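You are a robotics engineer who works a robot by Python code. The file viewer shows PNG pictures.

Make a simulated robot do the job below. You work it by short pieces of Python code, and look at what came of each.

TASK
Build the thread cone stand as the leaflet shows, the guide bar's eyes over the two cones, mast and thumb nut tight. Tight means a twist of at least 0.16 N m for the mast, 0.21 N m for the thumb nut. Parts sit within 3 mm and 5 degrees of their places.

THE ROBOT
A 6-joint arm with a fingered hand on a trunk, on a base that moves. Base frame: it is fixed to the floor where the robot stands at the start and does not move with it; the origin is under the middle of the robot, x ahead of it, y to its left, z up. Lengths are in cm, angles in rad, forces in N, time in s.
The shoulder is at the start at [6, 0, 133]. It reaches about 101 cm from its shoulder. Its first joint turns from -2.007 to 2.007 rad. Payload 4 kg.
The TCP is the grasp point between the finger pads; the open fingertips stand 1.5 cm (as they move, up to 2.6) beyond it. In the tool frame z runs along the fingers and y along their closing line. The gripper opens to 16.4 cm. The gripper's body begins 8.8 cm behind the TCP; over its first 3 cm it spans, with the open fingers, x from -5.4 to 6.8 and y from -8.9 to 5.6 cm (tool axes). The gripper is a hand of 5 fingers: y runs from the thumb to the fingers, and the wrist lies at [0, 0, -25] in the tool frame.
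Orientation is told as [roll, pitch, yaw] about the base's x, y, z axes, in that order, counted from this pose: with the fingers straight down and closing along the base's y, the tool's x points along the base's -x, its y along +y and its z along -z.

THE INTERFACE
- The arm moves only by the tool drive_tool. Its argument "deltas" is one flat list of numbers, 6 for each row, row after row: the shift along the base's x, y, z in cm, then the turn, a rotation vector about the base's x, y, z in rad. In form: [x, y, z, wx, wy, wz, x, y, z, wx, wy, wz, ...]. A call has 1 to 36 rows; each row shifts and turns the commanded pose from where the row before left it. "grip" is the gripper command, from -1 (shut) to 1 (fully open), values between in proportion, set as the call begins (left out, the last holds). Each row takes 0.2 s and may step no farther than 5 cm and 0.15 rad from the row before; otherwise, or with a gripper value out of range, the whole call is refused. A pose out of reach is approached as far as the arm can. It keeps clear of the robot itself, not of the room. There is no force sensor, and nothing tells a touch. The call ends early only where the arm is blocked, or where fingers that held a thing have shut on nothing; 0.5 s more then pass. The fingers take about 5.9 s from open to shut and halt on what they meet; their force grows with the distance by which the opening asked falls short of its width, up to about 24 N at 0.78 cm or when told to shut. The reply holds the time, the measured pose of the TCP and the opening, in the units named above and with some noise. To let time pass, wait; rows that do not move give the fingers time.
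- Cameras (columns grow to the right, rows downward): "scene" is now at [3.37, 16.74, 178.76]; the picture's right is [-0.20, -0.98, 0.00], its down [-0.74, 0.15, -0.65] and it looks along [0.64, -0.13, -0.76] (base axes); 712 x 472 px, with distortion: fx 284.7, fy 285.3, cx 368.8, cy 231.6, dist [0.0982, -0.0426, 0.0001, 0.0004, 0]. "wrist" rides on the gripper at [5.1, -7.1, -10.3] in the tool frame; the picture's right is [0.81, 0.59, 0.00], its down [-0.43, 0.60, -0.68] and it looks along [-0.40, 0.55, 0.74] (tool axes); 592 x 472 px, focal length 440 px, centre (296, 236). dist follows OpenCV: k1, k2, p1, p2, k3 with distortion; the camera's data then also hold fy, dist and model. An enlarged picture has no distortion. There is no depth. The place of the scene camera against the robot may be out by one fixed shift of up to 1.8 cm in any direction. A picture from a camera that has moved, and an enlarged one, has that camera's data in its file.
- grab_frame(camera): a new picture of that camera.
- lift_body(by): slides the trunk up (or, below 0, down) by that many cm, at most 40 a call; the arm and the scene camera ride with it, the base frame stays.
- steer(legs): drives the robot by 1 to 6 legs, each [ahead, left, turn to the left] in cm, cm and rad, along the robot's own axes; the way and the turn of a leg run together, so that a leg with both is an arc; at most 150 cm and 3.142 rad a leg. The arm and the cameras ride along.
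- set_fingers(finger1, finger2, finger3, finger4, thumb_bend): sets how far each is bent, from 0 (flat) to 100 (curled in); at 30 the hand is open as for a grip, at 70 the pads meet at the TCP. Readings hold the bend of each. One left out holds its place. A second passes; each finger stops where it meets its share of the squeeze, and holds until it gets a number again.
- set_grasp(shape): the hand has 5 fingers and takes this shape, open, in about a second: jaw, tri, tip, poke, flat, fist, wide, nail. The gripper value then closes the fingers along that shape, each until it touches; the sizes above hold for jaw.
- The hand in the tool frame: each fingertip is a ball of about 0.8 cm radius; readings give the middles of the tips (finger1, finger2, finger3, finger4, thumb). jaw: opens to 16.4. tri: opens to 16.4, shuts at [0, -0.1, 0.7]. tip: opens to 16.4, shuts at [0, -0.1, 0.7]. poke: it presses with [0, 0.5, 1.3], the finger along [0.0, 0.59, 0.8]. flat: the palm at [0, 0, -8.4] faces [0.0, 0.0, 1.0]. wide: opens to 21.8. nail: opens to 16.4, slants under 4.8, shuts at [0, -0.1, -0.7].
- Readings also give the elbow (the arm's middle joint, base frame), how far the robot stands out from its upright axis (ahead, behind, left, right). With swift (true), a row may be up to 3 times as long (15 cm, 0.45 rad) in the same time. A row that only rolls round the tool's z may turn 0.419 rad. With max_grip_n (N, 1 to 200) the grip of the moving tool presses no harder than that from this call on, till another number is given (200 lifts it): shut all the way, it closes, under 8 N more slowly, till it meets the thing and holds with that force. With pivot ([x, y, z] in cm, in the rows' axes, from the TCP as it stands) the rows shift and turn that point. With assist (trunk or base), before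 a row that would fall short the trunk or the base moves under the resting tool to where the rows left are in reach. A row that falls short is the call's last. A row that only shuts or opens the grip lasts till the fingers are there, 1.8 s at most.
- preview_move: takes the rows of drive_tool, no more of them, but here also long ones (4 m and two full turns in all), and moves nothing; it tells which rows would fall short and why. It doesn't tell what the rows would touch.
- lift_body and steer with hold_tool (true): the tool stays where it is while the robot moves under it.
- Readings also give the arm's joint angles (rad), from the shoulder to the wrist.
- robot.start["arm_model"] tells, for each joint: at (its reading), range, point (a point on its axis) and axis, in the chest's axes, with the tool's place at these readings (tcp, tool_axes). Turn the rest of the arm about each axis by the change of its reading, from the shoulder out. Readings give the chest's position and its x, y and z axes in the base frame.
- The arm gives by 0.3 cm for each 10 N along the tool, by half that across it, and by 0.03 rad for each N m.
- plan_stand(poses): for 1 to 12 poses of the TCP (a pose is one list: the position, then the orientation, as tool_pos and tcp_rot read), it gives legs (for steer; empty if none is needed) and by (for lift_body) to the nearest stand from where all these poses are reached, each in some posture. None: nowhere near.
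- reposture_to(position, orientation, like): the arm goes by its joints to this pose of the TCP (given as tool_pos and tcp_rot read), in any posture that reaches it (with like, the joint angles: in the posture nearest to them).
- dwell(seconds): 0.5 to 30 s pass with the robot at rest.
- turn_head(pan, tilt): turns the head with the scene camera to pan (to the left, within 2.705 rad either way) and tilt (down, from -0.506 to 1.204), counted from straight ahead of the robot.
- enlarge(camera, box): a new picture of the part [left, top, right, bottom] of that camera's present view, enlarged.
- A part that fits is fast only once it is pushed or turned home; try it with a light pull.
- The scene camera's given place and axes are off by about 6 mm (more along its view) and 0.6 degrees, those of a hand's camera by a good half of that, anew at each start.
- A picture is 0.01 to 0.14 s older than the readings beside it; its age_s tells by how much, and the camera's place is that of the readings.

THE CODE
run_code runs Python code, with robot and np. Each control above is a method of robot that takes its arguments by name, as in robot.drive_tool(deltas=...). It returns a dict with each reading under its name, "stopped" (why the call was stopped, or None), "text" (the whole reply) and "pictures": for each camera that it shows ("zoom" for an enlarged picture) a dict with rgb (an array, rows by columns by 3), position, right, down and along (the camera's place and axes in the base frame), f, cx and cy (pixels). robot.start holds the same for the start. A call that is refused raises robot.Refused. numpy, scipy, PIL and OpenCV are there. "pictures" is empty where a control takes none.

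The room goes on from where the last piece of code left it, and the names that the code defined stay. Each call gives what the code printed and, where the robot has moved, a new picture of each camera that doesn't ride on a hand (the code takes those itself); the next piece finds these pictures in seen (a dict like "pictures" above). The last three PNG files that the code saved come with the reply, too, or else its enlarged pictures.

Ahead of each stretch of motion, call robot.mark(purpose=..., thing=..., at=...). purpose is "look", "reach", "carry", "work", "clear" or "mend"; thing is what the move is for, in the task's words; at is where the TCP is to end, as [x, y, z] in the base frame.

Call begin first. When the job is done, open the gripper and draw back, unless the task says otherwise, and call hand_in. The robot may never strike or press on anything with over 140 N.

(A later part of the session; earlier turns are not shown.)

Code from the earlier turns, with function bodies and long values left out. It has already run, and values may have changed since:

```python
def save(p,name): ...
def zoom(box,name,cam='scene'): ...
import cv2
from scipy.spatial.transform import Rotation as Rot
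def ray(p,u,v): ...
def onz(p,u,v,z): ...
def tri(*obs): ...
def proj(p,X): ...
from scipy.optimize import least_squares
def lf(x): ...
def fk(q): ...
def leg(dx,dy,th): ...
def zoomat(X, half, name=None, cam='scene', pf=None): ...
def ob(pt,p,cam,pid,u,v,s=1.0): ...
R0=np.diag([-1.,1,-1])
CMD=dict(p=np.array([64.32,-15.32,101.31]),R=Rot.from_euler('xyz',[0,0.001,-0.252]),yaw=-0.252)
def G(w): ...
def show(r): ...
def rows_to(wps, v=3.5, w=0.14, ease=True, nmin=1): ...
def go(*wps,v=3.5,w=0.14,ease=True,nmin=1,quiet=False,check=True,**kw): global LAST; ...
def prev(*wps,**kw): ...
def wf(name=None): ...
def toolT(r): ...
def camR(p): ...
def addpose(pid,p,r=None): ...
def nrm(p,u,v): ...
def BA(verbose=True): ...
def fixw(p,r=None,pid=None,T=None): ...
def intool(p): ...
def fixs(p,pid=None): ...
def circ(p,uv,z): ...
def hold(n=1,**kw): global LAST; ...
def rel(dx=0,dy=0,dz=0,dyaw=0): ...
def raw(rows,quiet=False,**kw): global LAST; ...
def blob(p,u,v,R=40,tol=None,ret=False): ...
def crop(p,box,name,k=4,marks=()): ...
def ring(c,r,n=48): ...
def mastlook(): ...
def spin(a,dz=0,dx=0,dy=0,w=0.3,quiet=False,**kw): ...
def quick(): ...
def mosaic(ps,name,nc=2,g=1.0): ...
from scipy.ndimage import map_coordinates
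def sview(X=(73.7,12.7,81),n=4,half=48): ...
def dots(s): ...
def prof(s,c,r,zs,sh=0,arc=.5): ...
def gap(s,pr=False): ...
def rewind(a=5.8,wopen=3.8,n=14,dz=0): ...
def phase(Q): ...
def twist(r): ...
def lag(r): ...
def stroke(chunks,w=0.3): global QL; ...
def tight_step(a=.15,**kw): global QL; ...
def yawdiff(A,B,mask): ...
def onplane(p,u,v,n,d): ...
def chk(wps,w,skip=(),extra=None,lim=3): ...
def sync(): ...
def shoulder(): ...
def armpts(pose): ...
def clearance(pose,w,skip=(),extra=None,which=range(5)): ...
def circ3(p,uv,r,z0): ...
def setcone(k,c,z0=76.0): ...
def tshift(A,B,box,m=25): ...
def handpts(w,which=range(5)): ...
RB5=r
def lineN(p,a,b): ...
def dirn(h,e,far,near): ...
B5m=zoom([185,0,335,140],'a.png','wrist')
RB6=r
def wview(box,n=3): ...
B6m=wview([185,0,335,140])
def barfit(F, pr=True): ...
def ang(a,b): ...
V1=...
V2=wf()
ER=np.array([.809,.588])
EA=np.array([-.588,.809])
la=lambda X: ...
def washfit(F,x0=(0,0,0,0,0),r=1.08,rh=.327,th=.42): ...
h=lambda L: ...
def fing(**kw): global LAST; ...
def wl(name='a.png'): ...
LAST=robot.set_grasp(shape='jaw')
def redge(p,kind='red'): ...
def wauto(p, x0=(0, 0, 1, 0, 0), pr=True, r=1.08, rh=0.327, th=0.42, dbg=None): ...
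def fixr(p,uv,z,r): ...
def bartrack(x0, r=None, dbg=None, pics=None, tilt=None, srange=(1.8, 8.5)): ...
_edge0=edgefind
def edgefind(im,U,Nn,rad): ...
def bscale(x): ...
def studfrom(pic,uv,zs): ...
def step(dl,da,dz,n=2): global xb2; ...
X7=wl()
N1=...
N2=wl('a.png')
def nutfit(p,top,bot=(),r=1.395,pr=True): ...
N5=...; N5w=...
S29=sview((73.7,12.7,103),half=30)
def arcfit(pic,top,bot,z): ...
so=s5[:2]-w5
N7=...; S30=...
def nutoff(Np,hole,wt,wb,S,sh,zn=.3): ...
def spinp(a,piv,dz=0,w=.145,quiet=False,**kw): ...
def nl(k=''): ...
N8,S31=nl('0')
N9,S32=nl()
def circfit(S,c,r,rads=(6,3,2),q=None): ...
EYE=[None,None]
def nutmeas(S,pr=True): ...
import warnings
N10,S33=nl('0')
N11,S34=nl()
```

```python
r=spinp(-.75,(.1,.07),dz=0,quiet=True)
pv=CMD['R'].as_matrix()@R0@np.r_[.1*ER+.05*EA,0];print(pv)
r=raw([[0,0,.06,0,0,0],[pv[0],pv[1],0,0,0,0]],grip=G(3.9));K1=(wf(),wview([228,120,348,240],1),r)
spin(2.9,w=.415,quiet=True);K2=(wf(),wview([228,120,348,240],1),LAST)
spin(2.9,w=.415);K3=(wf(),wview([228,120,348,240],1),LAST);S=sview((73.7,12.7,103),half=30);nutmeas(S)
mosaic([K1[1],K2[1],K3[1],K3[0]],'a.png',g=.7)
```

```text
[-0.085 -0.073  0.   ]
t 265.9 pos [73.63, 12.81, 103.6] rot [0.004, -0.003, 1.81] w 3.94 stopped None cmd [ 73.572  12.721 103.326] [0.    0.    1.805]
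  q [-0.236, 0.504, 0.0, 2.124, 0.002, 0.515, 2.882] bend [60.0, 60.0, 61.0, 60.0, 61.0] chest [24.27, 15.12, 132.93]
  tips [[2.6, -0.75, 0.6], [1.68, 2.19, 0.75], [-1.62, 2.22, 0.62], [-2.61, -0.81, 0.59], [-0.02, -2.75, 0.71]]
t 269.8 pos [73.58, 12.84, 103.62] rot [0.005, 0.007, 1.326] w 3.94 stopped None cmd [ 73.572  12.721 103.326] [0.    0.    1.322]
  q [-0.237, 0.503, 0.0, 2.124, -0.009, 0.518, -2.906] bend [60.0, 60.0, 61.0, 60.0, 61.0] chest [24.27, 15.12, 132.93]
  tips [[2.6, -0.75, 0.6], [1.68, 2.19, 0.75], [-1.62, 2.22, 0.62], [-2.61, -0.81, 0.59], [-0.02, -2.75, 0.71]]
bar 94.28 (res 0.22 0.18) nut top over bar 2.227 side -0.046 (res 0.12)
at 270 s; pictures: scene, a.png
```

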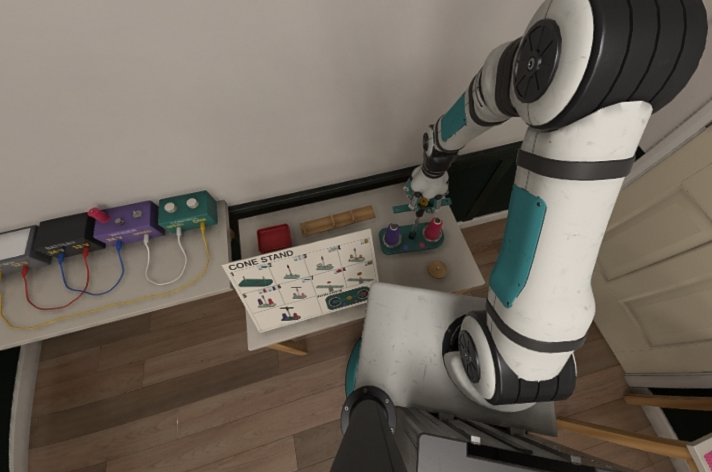

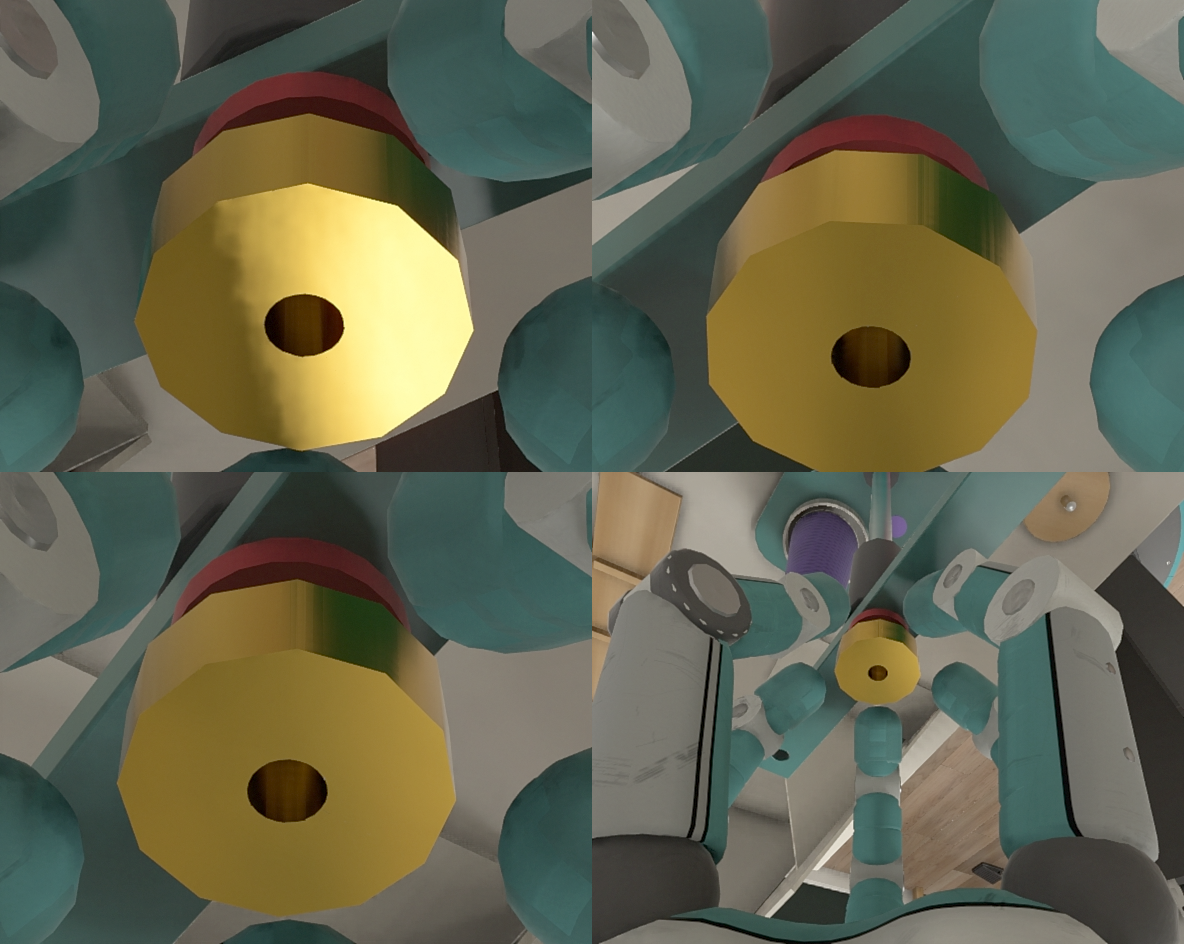

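```python
gs=[]
for K,h,nb,rn,wt in((K1,(304,325),(308,113),1.395,(312,97)),(K2,(279,357),(283,152.5),1.348,(285,140)),(K3,(287.5,318.5),(298,107),1.395,(291,89.5))):
    p=intool(K[1]);c=onz(p,*h,.35);fz=lambda uv,r:least_squares(lambda z:np.linalg.norm(onz(p,*uv,z[0])[:2]-c[:2])-r,[1.3]).x[0];gs.append(fz(wt,1.085)-fz(nb,rn))
print('gap',gs,(gs[0]+gs[2])/4+gs[1]/2)
def fullstroke(dx=0,dy=0):
    raw([[dx,dy,0,0,0,0]]+[[0]*6]*2,grip=-1,max_grip_n=9,quiet=True)
    r=spin(-5.8,w=.35,quiet=True);a=wview([228,120,348,240],1);tw=twist(r)
    raw([[0,0,-.047,0,0,0]]*2,grip=G(3.8),quiet=True)
    r=spin(5.8,w=.415,quiet=True);b=wview([228,120,348,240],1);print(r['clock'],r['tool_pos'],'twist %.1f'%tw,end=' ')
    m=nutmeas(sview((73.7,12.7,103),half=30));mosaic([a,b],'a.png',g=.7);return m
m=fullstroke(.1,-.16)
if abs(m[1]-2.133)<.025: m=fullstroke()
```

```text
gap [np.float64(0.7743883148397506), np.float64(0.612507541901175), np.float64(0.7968104693917994)] 0.6990534670084749
279.4 [73.78, 12.58, 103.44] twist 0.9 bar 94.28 (res 0.28 0.20) nut top over bar 2.138 side -0.048 (res 0.14)
290.5 [73.73, 12.58, 103.44] twist 0.2 bar 94.27 (res 0.25 0.18) nut top over bar 2.055 side -0.048 (res 0.16)
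at 290 s; pictures: scene, a.png
```

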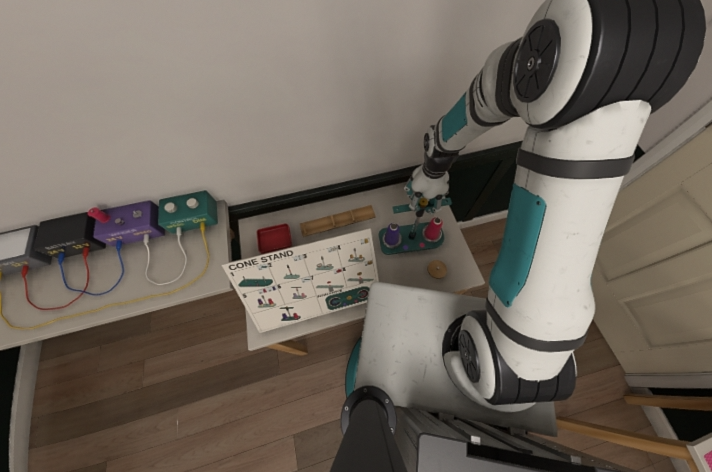

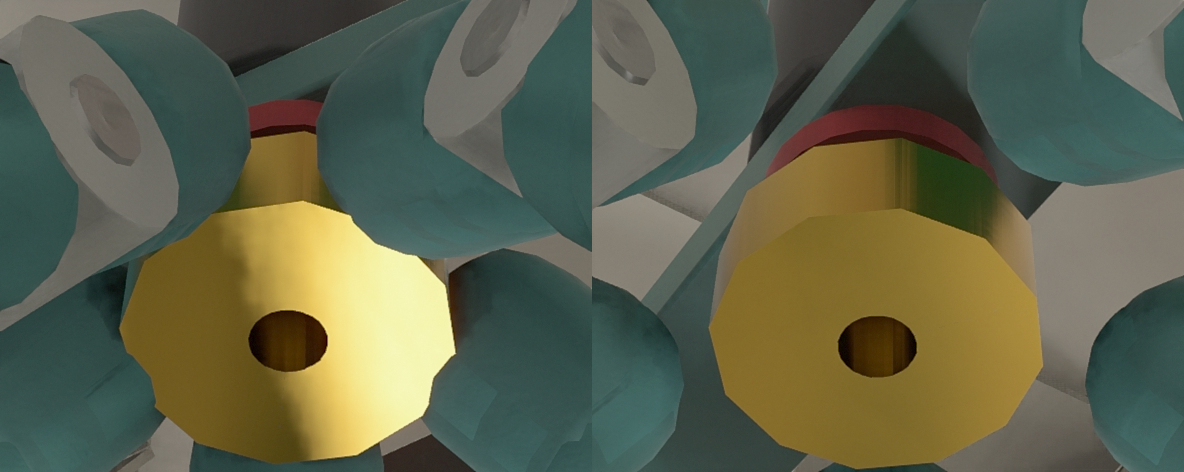

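```python
for i in range(4):
    m0=m;m=fullstroke()
    if abs(m0[1]-m[1]-.09)>.03 or abs(m[0]-m0[0])>.4: break
```

```text
300.8 [73.71, 12.62, 103.12] twist 1.9 bar 94.28 (res 0.22 0.19) nut top over bar 1.956 side -0.050 (res 0.13)
311.3 [73.75, 12.62, 103.01] twist -3.2 bar 93.83 (res 0.88 0.34) nut top over bar 2.258 side 0.020 (res 0.11)
at 311 s; pictures: scene, a.png
```

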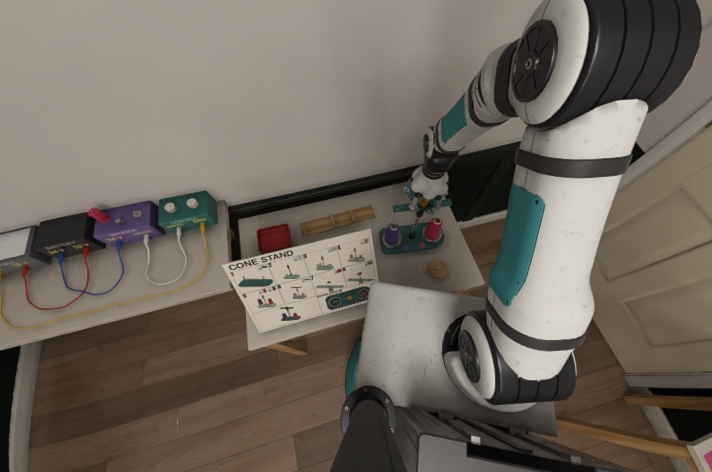

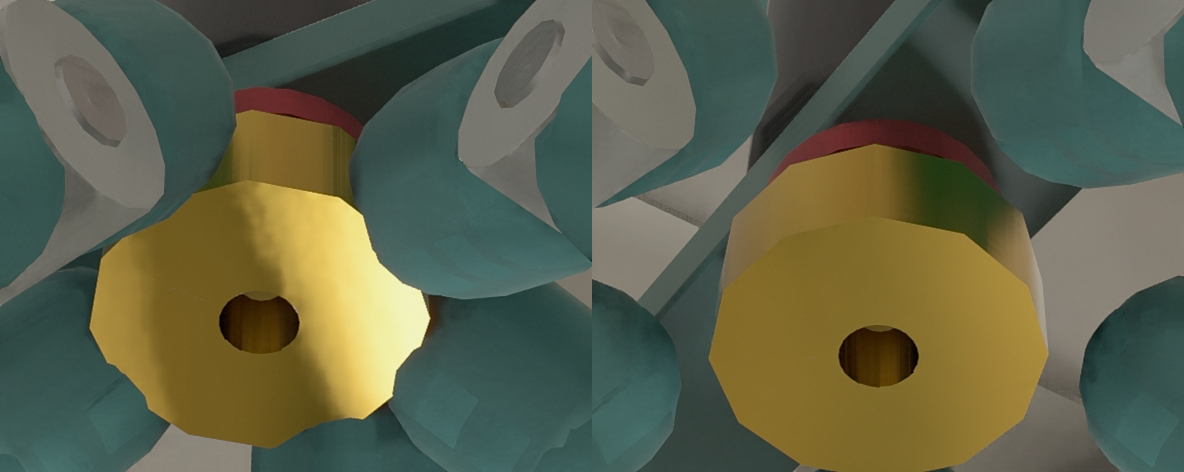

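```python
show(LAST);Np,S=nl();crop(S,(0,60,712,440),'b.png',2);S35=sview((73.7,13,92),half=52);save(S35,'c.png');print(dots(S35))
```

```text
t 311.3 pos [73.75, 12.62, 103.01] rot [0.004, 0.004, 1.329] w 3.84 stopped None cmd [ 73.672  12.561 102.95 ] [0.    0.    1.322]
  q [-0.232, 0.518, 0.0, 2.121, -0.003, 0.506, -2.916] bend [61.0, 61.0, 61.0, 60.0, 61.0] chest [24.34, 15.05, 132.87]
  tips [[2.49, -0.79, 0.73], [1.6, 2.28, 0.66], [-1.62, 2.2, 0.65], [-2.6, -0.76, 0.71], [-0.02, -2.69, 0.62]]
(array([-0.096,  0.05 ,  0.   ]), np.float64(-0.3480544601627083))
at 311 s; pictures: a.png, b.png, c.png
```

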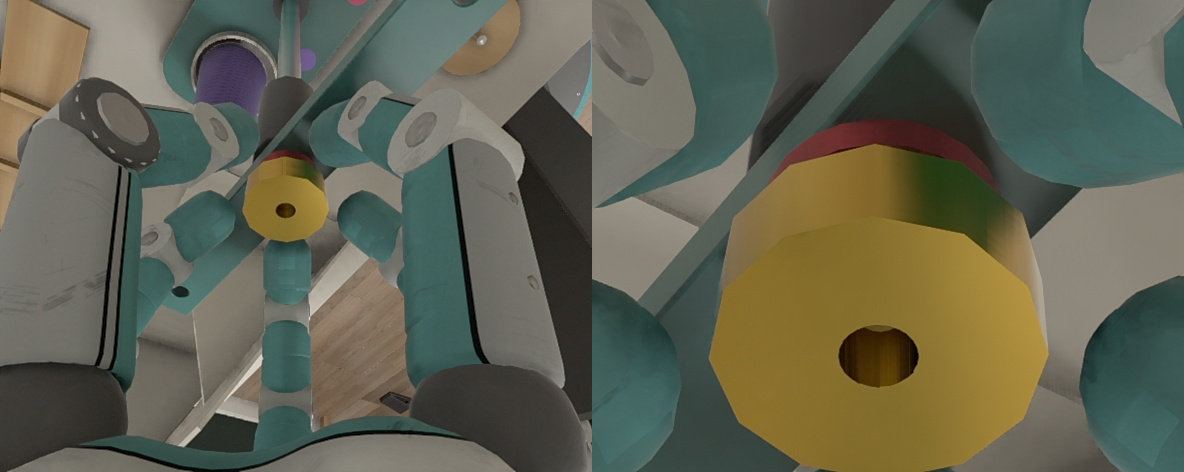

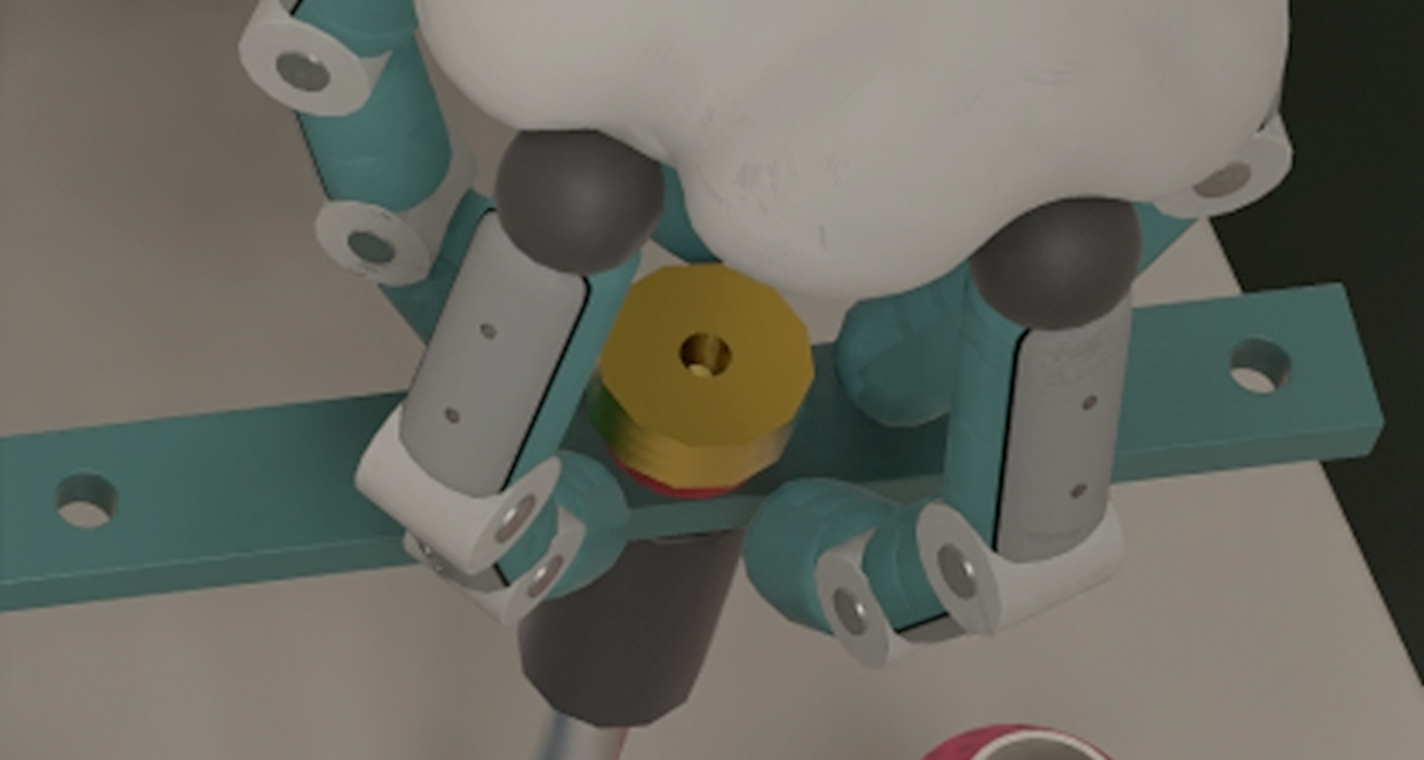

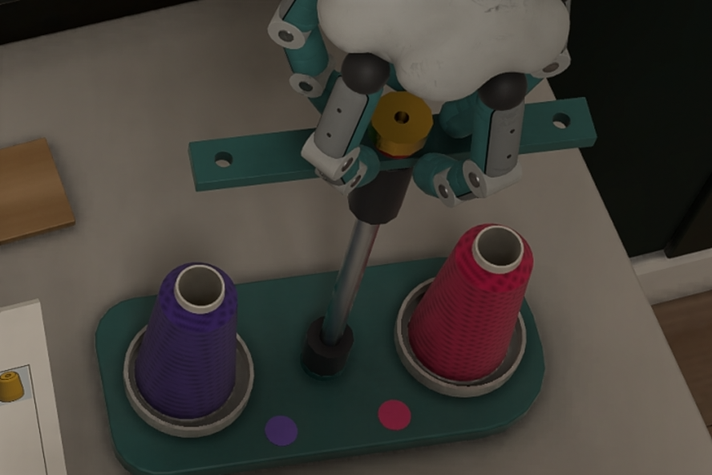

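```python
def findeyes(S):
    q=fixs(S);im=np.array(S['rgb'],np.float32);ref=np.array(S31['rgb'],np.float32);out=[]
    for (u,v) in((47,321),(628,232)):
        T=ref[v-20:v+21,u-22:u+23];l=max(u-45,0);tp=v-110;res=cv2.matchTemplate(im[tp:v+110,l:u+60],T,cv2.TM_CCOEFF_NORMED);_,mx,_,loc=cv2.minMaxLoc(res);out.append(onz(q,l+loc[0]+22,tp+loc[1]+20,101.2))
    EYE[:]=out
_nm0=nutmeas
def nutmeas(S,pr=True): findeyes(S);return _nm0(S,pr)
m=nutmeas(S)
qs=fixs(S35);a,_=circfit(S35,onz(qs,200,286,88.55),1.233,(4,2));b,_=circfit(S35,onz(qs,499,246.5,88.55),1.233,(4,2));print('cones',a,b,ang(a,b))
xn=nutfit(Np[1],[(117,358),(137,289),(195,238),(283,217),(372,234),(434,283),(456,352),(432,418),(146,421)],[(142,217),(283,144),(431,213)])
print('axis at',[(z,la(onz(intool(Np[1]),287.4,339.2,z))) for z in(.2,.3,.4)])
```

```text
bar 91.85 (res 0.24 0.20) nut top over bar 1.921 side -0.045 (res 0.12)
cones [73.466 20.568 88.55 ] [74.222  4.988 88.55 ] 92.78
nut la [-0.014  0.185] z 0.117 tilt [ 0.614 -0.631] phase 5.3 th 1.012 rms 1.30
axis at [(0.2, array([-0.013,  0.08 ])), (0.3, array([-0.016,  0.16 ])), (0.4, array([-0.019,  0.24 ]))]
at 311 s; pictures: none, as the robot has not moved
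```

```python
def holepix(p,g=(287,330)):
    im=cv2.GaussianBlur(np.array(p['rgb'],np.float32)[...,0],(0,0),1);k=np.zeros((81,101),np.float32);cv2.ellipse(k,(50,40),(46,37),0,0,360,1,-1);k2=np.zeros_like(k);cv2.ellipse(k2,(50,40),(39,30),0,0,360,1,-1);k3=np.zeros_like(k);cv2.ellipse(k3,(50,40),(33,25),0,0,360,1,-1)
    K=(k-k2)/(k-k2).sum()-(k2-k3)/(k2-k3).sum();R=cv2.filter2D(im,-1,K);sub=R[g[1]-60:g[1]+60,g[0]-50:g[0]+50];v,u=np.unravel_index(sub.argmax(),sub.shape);return int(u+g[0]-50),int(v+g[1]-60)
print(holepix(Np[1]),holepix(K1[1]))
def fullstroke(dz=0):
    if abs(dz)>.15: raw([[0,0,dz,0,0,0]],quiet=True);dz=0
    raw([[0,0,dz,0,0,0]]+[[0]*6]*2,grip=-1,max_grip_n=9,quiet=True);c=wview([228,120,348,240],1)
    r=spin(-5.8,w=.33,quiet=True);a=wview([228,120,348,240],1);tw=twist(r)
    raw([[0]*6]*2,grip=G(3.8),quiet=True)
    r=spin(5.8,w=.415,quiet=True);b=wview([228,120,348,240],1);print(r['clock'],r['tool_pos'],'twist %.1f'%tw,holepix(c),holepix(a),holepix(b),end=' ')
    m=nutmeas(sview((73.7,12.7,103),half=30));mosaic([c,a,b],'a.png',g=.7);return m,holepix(b)
m,hp=fullstroke((356-320)/97)
```

```text
(286, 356) (304, 325)
322.8 [73.77, 12.6, 103.59] twist -18.0 (281, 328) (326, 369) (253, 270) bar 85.35 (res 0.22 0.23) nut top over bar 1.110 side -0.108 (res 0.82)
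at 323 s; pictures: scene, a.png
```

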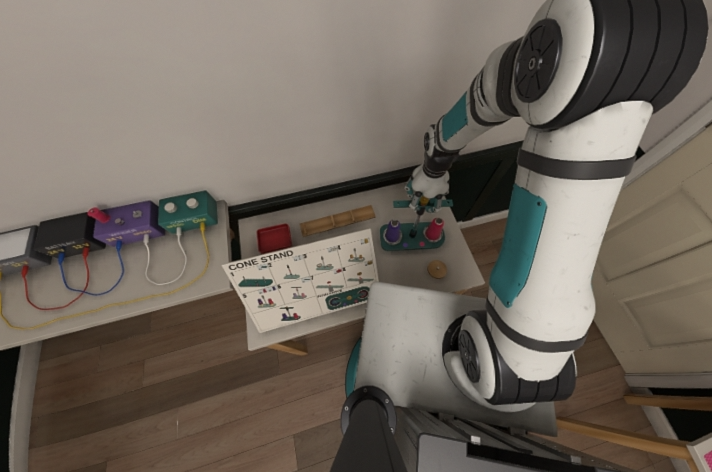

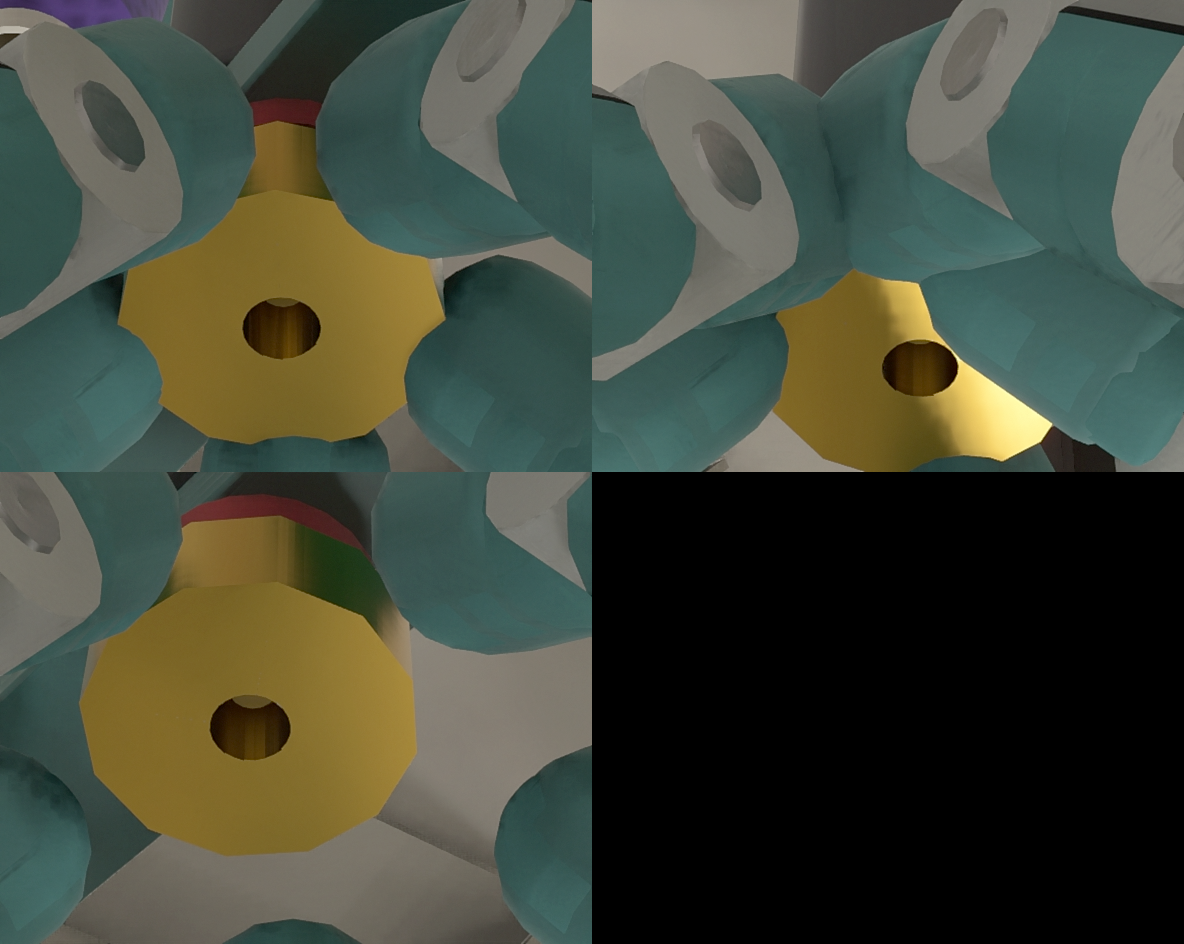

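```python
show(LAST);Np,S=nl();crop(S,(0,60,712,440),'b.png',2);S36=sview((73.7,13,90),half=56);save(S36,'c.png');print(dots(S36))
```

```text
t 322.8 pos [73.77, 12.6, 103.59] rot [0.001, 0.004, 1.33] w 3.78 stopped None cmd [ 73.672  12.561 103.321] [0.    0.    1.322]
  q [-0.23, 0.506, 0.0, 2.122, -0.005, 0.515, -2.918] bend [61.0, 60.0, 60.0, 61.0, 61.0] chest [24.2, 15.11, 132.93]
  tips [[2.56, -0.93, 0.75], [1.59, 2.2, 0.7], [-1.63, 2.22, 0.68], [-2.59, -0.81, 0.63], [0.01, -2.84, 0.67]]
(array([0.615, 0.009, 0.   ]), np.float64(-5.423575110670792))
at 323 s; pictures: a.png, b.png, c.png
```

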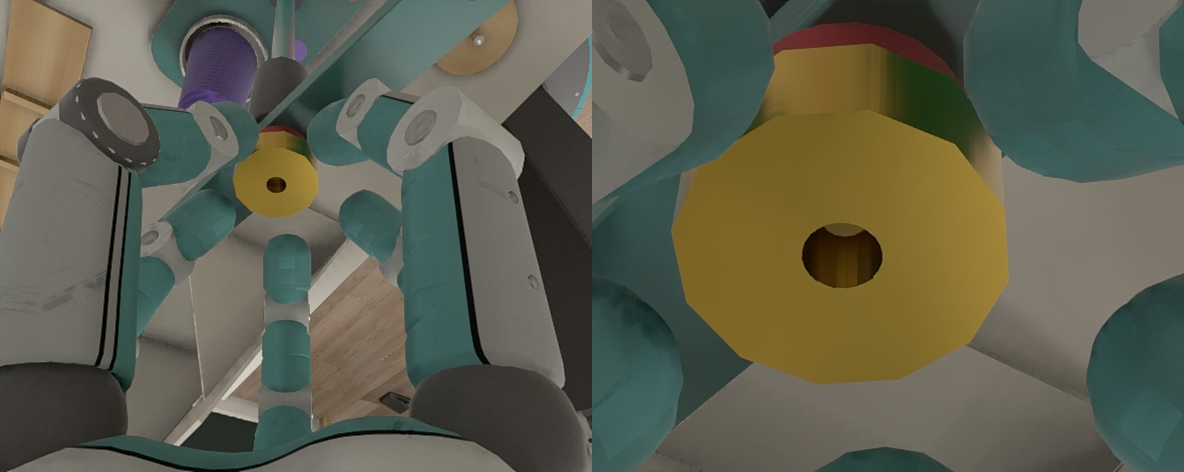

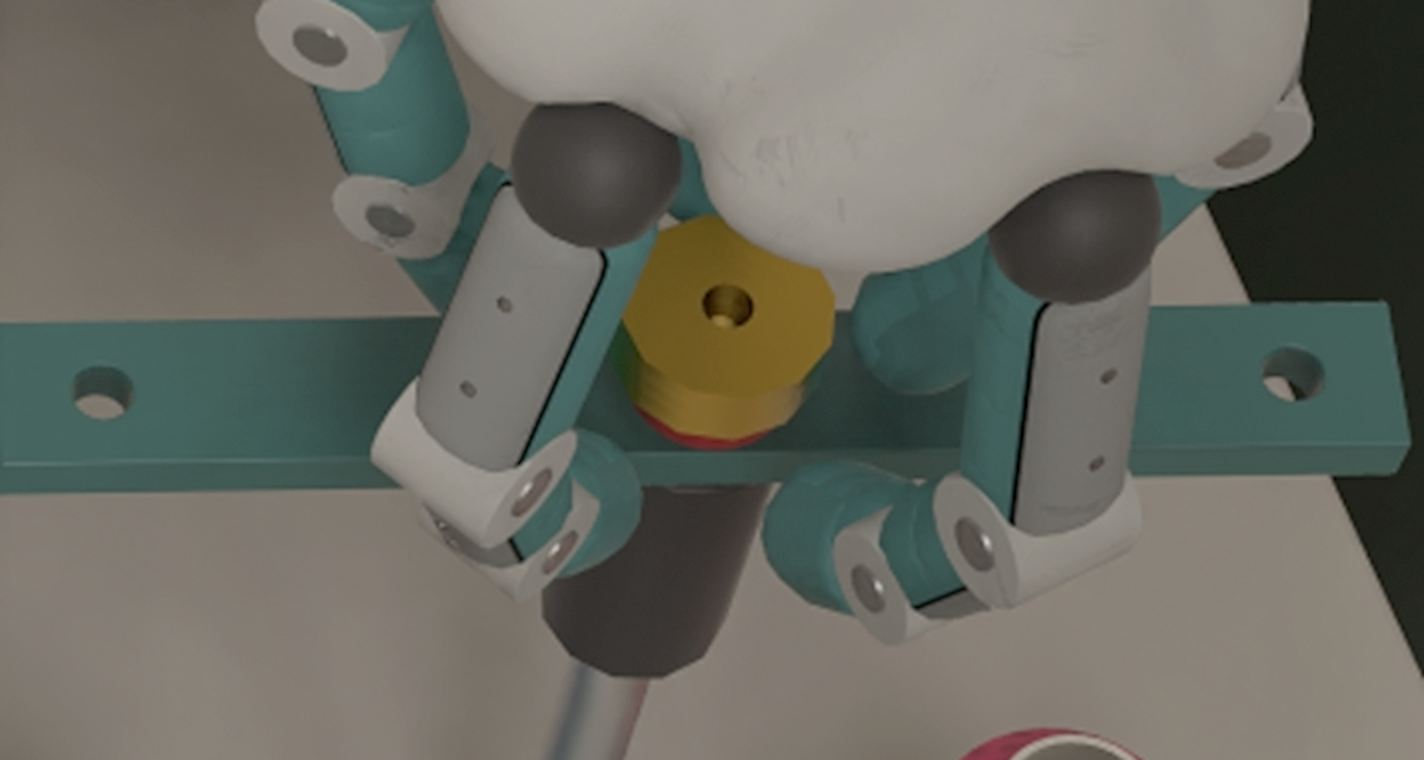

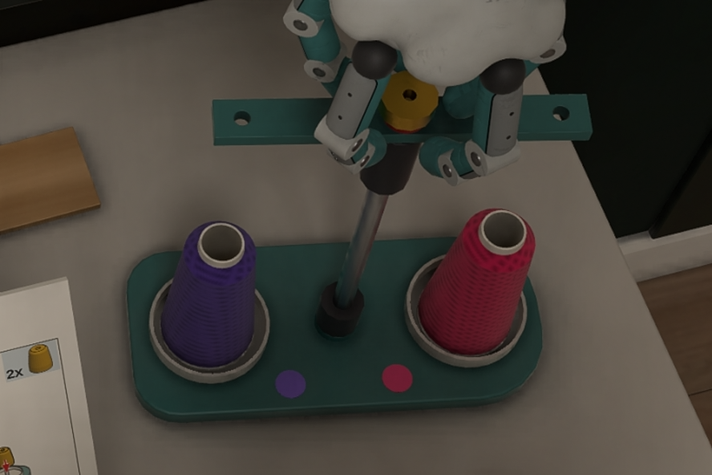

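```python
def standmeas(S=None,pr=True,dbg=None):
    # S: the wide scene view; starts from the last known places in STN
    S=S or sview((73.9,13,94),half=48);out={}
    for k,r_ in(('cP',1.233),('cR',1.233),('eL',.41),('eR',.41)):
        q=fixs(S);im=cv2.GaussianBlur(np.array(S['rgb'],float),(0,0),.8);c=STN[k];best=None;rr=(r_-.07,r_-.2,r_+.07) if k[0]=='c' else None
        for dx in np.arange(-1,1.01,.05):
            for dy in np.arange(-.5,.51,.05):
                cc=c+[dx,dy,0];val=lambda r:np.stack([map_coordinates(im[...,j],proj(q,ring(cc,r,24)).T[::-1],order=1) for j in range(3)],1)
                if k[0]=='c': sc=val(rr[0])[:,1].mean()-val(rr[1])[:,1].mean()/2-val(rr[2])[:,1].mean()/2
                else:
                    o=val(r_+.07);sc=np.sqrt(np.abs(o-val(r_-.07)).sum(1)).mean()-.5*np.sqrt(o.std(0).sum())
                if best is None or sc>best[0]: best=(sc,cc)
        out[k]=circfit(S,best[1],r_,(1.5,1.5) if k[0]=='c' else (3,2))
    for k in out:
        if out[k][1]<.45: STN[k]=out[k][0]
    a1=ang(out['cP'][0],out['cR'][0]);a2=ang(out['eL'][0],out['eR'][0])
    if pr: print('cones %.2f bar %.2f diff %.2f'%(a1,a2,a2-a1),'eye-cone',(out['eL'][0]-out['cP'][0])[:2],(out['eR'][0]-out['cR'][0])[:2],'res',[round(float(out[k][1]),2) for k in out],'mid',((out['cP'][0]+out['cR'][0])/2)[:2])
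    if dbg: crop(S,(0,0,712,472),dbg,2,[(proj(q,ring(out[k][0],1.233 if k[0]=='c' else .41,20)),(255,255,0)) for k in out])
    return a1,a2,out
qs=fixs(S36);STN=dict(cP=onz(qs,220.5,242,88.55),cR=onz(qs,503,229,88.55),eL=onz(qs,241.5,118.5,101.2),eR=onz(qs,561.5,113.5,101.2))
_=standmeas(dbg='c.png')
Hh=wview([256,168,296,200],4);mosaic([Hh],'a.png',g=.55)
xn=nutfit(Np[1],[(79,230),(114,162),(187,117),(279,110),(361,141),(411,203),(417,279),(381,345),(312,380),(226,384),(149,358),(95,303)],[(188,50),(281,43),(361,75)])
```

```text
cones 87.24 bar 85.36 diff -1.88 eye-cone [0.206 0.045] [-0.303  0.093] res [0.2, 0.21, 0.17, 0.25] mid [74.36  12.367]
nut la [-0.309 -0.506] z 0.560 tilt [-0.068 -1.08 ] phase -13.9 th 1.026 rms 1.63
at 323 s; pictures: c.png, a.png
```

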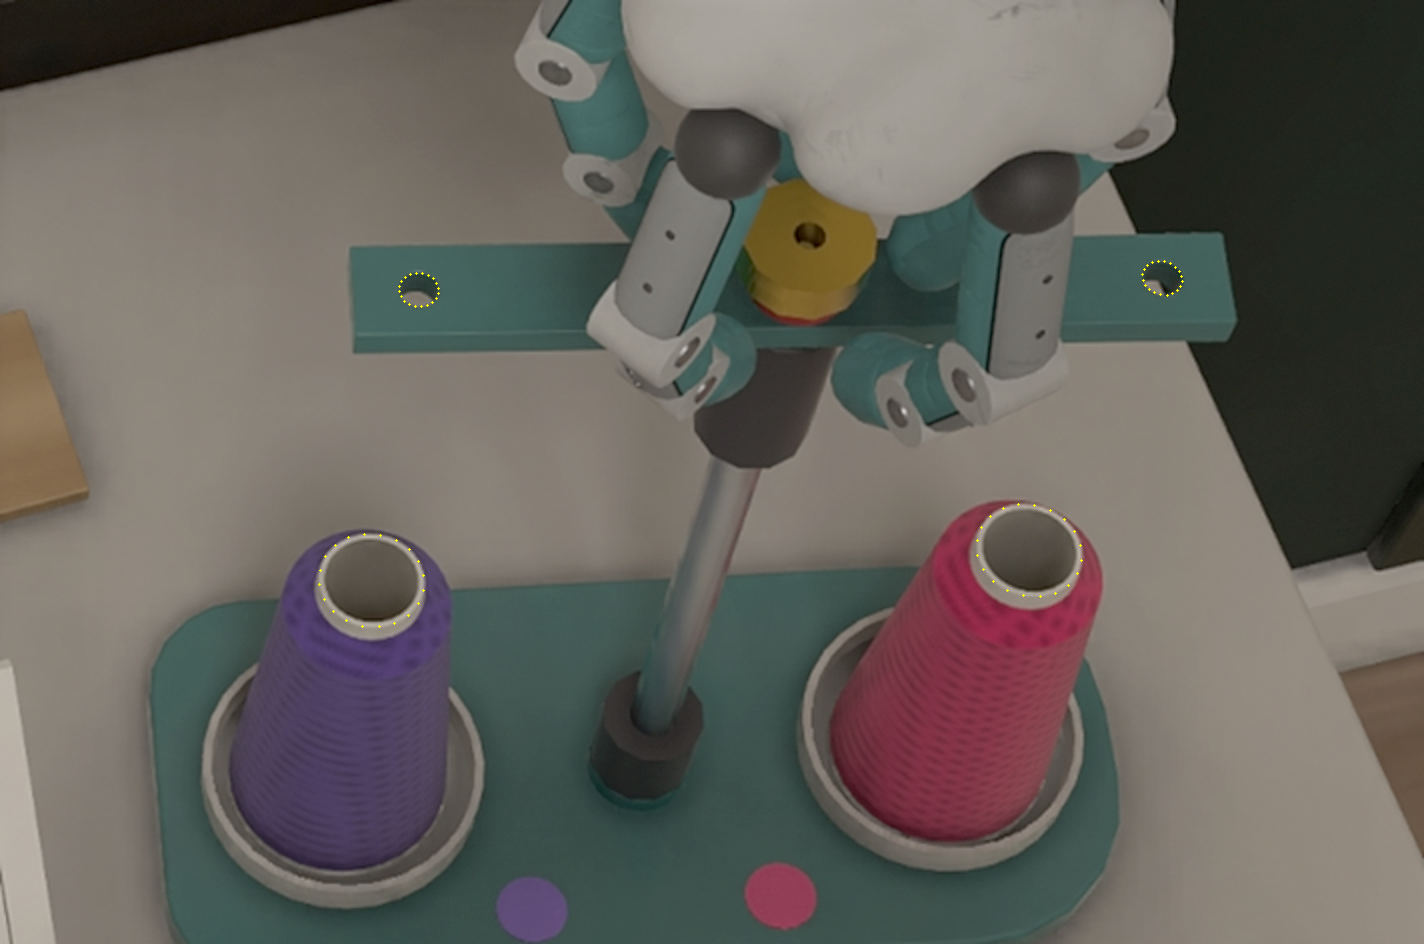

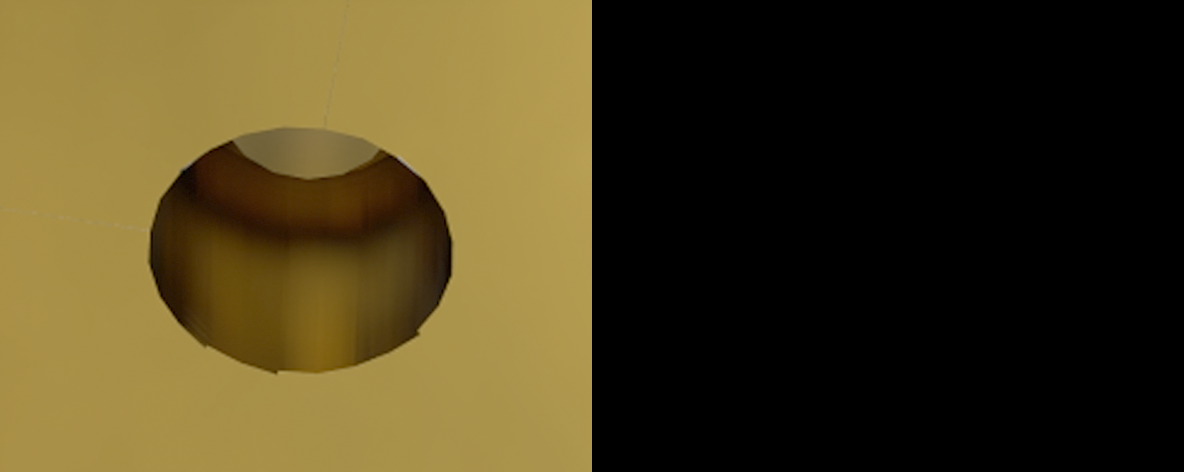

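```python
def sdepth(p,h,e,z):
    pt=intool(p);c=onz(pt,*h,z);return least_squares(lambda d:(onz(pt,*e,z+d[0])[:2]-c[:2])@EA-.21,[.6]).x[0]
print('before',sdepth(Np[1],(286.5,356),(287,331.5),.12),'now',sdepth(Np[1],(250,256),(252,236.5),.56),sdepth(Hh,(301,251),(308,179),.56))
p=intool(X7[1]);w_=circ3(p,[(150,130),(178,66),(275,29),(370,62),(400,130),(370,200),(275,234),(185,203)],1.08,1.35);print(w_,[(z,la(onz(p,268.5,188,z))-la(w_)) for z in(.4,.5,.6)])
p=intool(Np[1]);c=onz(p,250,256,.56);fz=lambda uv,r:least_squares(lambda z:np.linalg.norm(onz(p,*uv,z[0])[:2]-c[:2])-r,[1.8]).x[0];print('washer bottom below nut top',fz((255,22.5),1.085)-.56)
q=fixw(N2[0],N2[2]);q1=fixw(N1,pid='w27');print('board corner',tri((q,450,43),(q1,424,13),(fixw(V2,pid='w23'),336,93),(fixw(V1,pid='w22'),335,50)))
```

```text
before 0.59097133884491 now 0.5715674276001559 0.567278014274988
[-0.046 -0.158  1.138] [(0.4, array([-0.04, -0.01])), (0.5, array([-0.045,  0.067])), (0.6, array([-0.049,  0.144]))]
washer bottom below nut top 1.8929790924032726
board corner (array([82.192, 54.977, 71.365]), [1.95, 2.16, 2.1, 2.02])
at 323 s; pictures: none, as the robot has not moved
```

```python
Km=wview([228,0,338,110],4);mosaic([Km],'a.png',nc=1,g=.55)
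def vph(q,uv,z,r):
    P=np.array([onz(q,u,v,z)[:2] for u,v in uv]);best=None
    for ph in np.arange(0,6.28,.26):
        s=least_squares(lambda x:(x[:2]+r*np.c_[np.cos(x[2]+np.arange(len(P))*np.pi/6),np.sin(x[2]+np.arange(len(P))*np.pi/6)]*x[3]-P[::-1]).ravel(),[*P.mean(0),ph,1],bounds=([-200,-200,-9,.8],[200,200,9,1.2]))
        if best is None or s.cost<best.cost: best=s
    return np.degrees(best.x[2])%30,best.x[3],best.fun.std()
print('before',vph(fixw(B5m,RB5),[(166,320),(197,307),(239,306),(280,324),(305,358)],95.4,1.28),vph(fixw(B6m,RB6),[(139,406),(159,375),(193,360),(239,360),(283,380),(308,416)],95.4,1.28))
```

```text
before (np.float64(12.336437106167622), np.float64(0.9087667771554974), np.float64(0.033898980498560514)) (np.float64(9.914195057842718), np.float64(0.9269570879046072), np.float64(0.0361060662707988))
at 323 s; pictures: a.png
```

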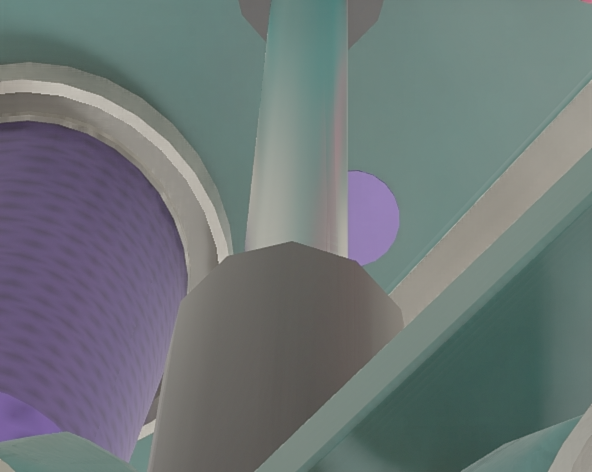

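```python
def polyph(q,c,z,r,arc=.75,rad=(10,4,2.5),a0=None,excl=0):
    im=cv2.GaussianBlur(np.array(q['rgb'],float),(0,0),.8);a0=np.arctan2(q['position'][1]-c[1],q['position'][0]-c[0]) if a0 is None else a0;A=np.linspace(-arc,arc,70);A=a0+A[np.abs(A)>=excl];c=np.array(c[:2],float)
    for rd in rad:
        P=np.c_[c[0]+r*.98*np.cos(A),c[1]+r*.98*np.sin(A),np.full(len(A),z)];U=proj(q,P);Nn=U-proj(q,[*c,z]);Nn/=np.linalg.norm(Nn,axis=1)[:,None];E,_=_edge0(im,U,Nn,rd);Q=np.array([onz(q,u,v,z)[:2] for u,v in E]);best=None
        def f(x):
            D=Q-x[:2];an=(np.arctan2(D[:,1],D[:,0])-x[2])%(np.pi/6)-np.pi/12;return np.linalg.norm(D,axis=1)*np.cos(an)-r*np.cos(np.pi/12)
        for ph in np.linspace(0,np.pi/6,6,endpoint=False):
            s=least_squares(f,[*c,ph],loss='cauchy',f_scale=.01)
            if best is None or s.cost<best.cost: best=s
        c=best.x[:2]
    return round(float(np.degrees(best.x[2])%30),1),c,round(float(np.median(np.abs(best.fun))),4)
print(polyph(fixw(B5m,RB5),(73.85,12.6),95.5,1.28),polyph(fixw(B6m,RB6),(73.75,12.57),95.5,1.28),polyph(fixw(N5w,N5[2]),(73.7,12.7),95.5,1.28))
qk=fixw(Km,LAST);c0_=circ(qk,[(184,297),(228,256),(292,241),(357,260),(400,305)],95.5)[0];print(c0_,polyph(qk,c0_,95.5,1.28),'base turned',87.24-92.78)
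```

```text
(13.4, array([73.819, 12.589]), 0.0018) (13.0, array([73.75 , 12.526]), 0.0015) (13.5, array([73.692, 12.768]), 0.0017)
[74.34  12.332  1.301] (7.9, array([74.369, 12.322]), 0.0016) base turned -5.540000000000006
at 323 s; pictures: none, as the robot has not moved
```

```python
t,Rt=fixw(wf(),LAST)['T'];d=Rt@[*(-.30*ER-.61*EA),0]
robot.mark(purpose='mend',thing='guide bar and thumb nut',at=[74.37,12.35,103.2])
r=raw([[d[0]/2,d[1]/2,-.1,0,0,0],[d[0]/2,d[1]/2,-.25,0,0,0]])
def nutpose(z0=.25,pr=True,p=None):
    p=p or wview([228,135,348,255],2);hp=holepix(p,(287,280));q=intool(p);c=onz(q,*hp,z0)
    ph,cc,e=polyph(q,c,z0,1.395,arc=3.1,rad=(8,4,2.5),a0=0)
    if pr: print('hole',hp,'phase',ph,'res',e)
    return hp,ph,p
hp,ph,p=nutpose();mosaic([wf(),p],'a.png',g=.7)
```

```text
t 323.5 pos [74.31, 12.4, 103.2] rot [0.001, 0.004, 1.327] w 3.69 stopped None cmd [ 74.295  12.288 102.971] [0.    0.    1.322]
  q [-0.227, 0.525, 0.0, 2.101, -0.005, 0.517, -2.92] bend [61.0, 60.0, 60.0, 61.0, 61.0] chest [24.2, 15.12, 132.92]
  tips [[2.56, -0.93, 0.75], [1.59, 2.2, 0.7], [-1.63, 2.22, 0.68], [-2.59, -0.81, 0.63], [-0.01, -2.72, 0.73]]
hole (284, 273) phase 16.0 res 0.0077
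at 324 s; pictures: scene, a.png
```

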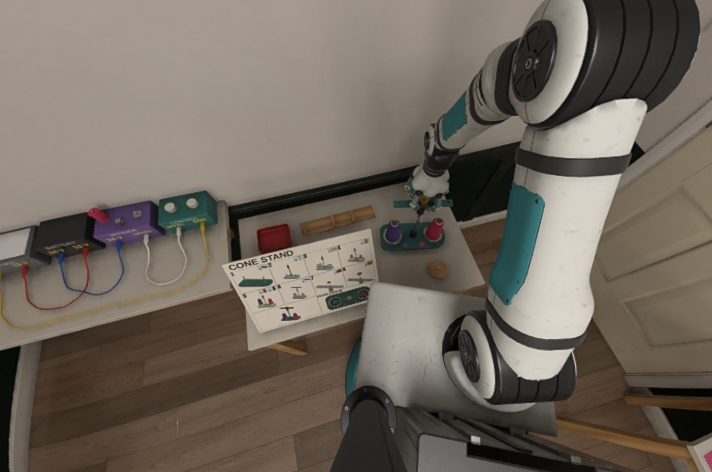

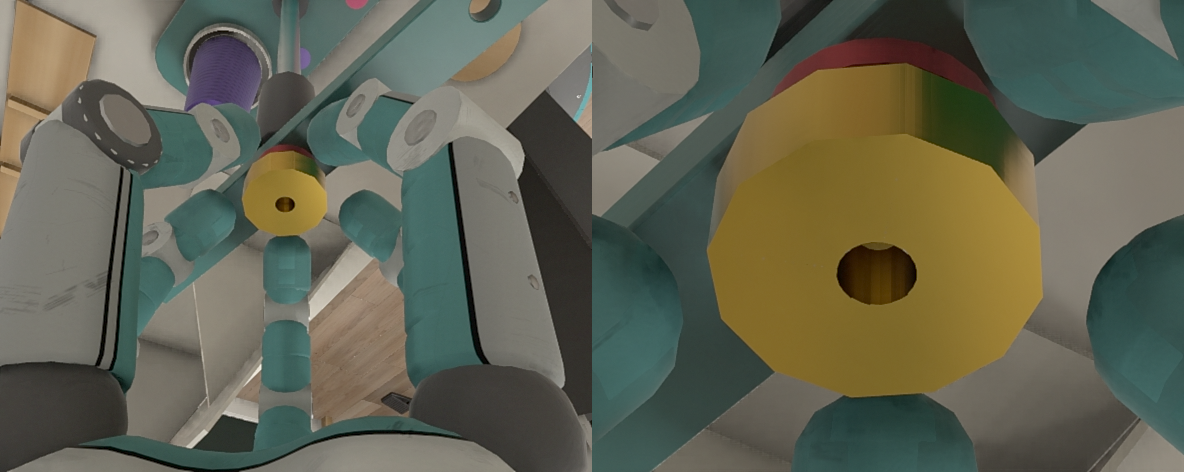

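```python
import inspect
print(CMD)
standmeas()
```

```text
{'p': array([ 74.295,  12.288, 102.971]), 'R': Rotation.from_matrix(array([[ 0.246, -0.969,  0.   ],
                            [ 0.969,  0.246,  0.   ],
                            [ 0.   ,  0.   ,  1.   ]])), 'yaw': np.float64(1.3219999999999914)}
cones 87.22 bar 85.33 diff -1.89 eye-cone [0.196 0.04 ] [-0.315  0.083] res [0.44, 0.31, 0.2, 0.27] mid [74.387 12.367]
at 324 s; pictures: 1014_zoom.png, 1015_zoom.png, 1016_zoom.png
```

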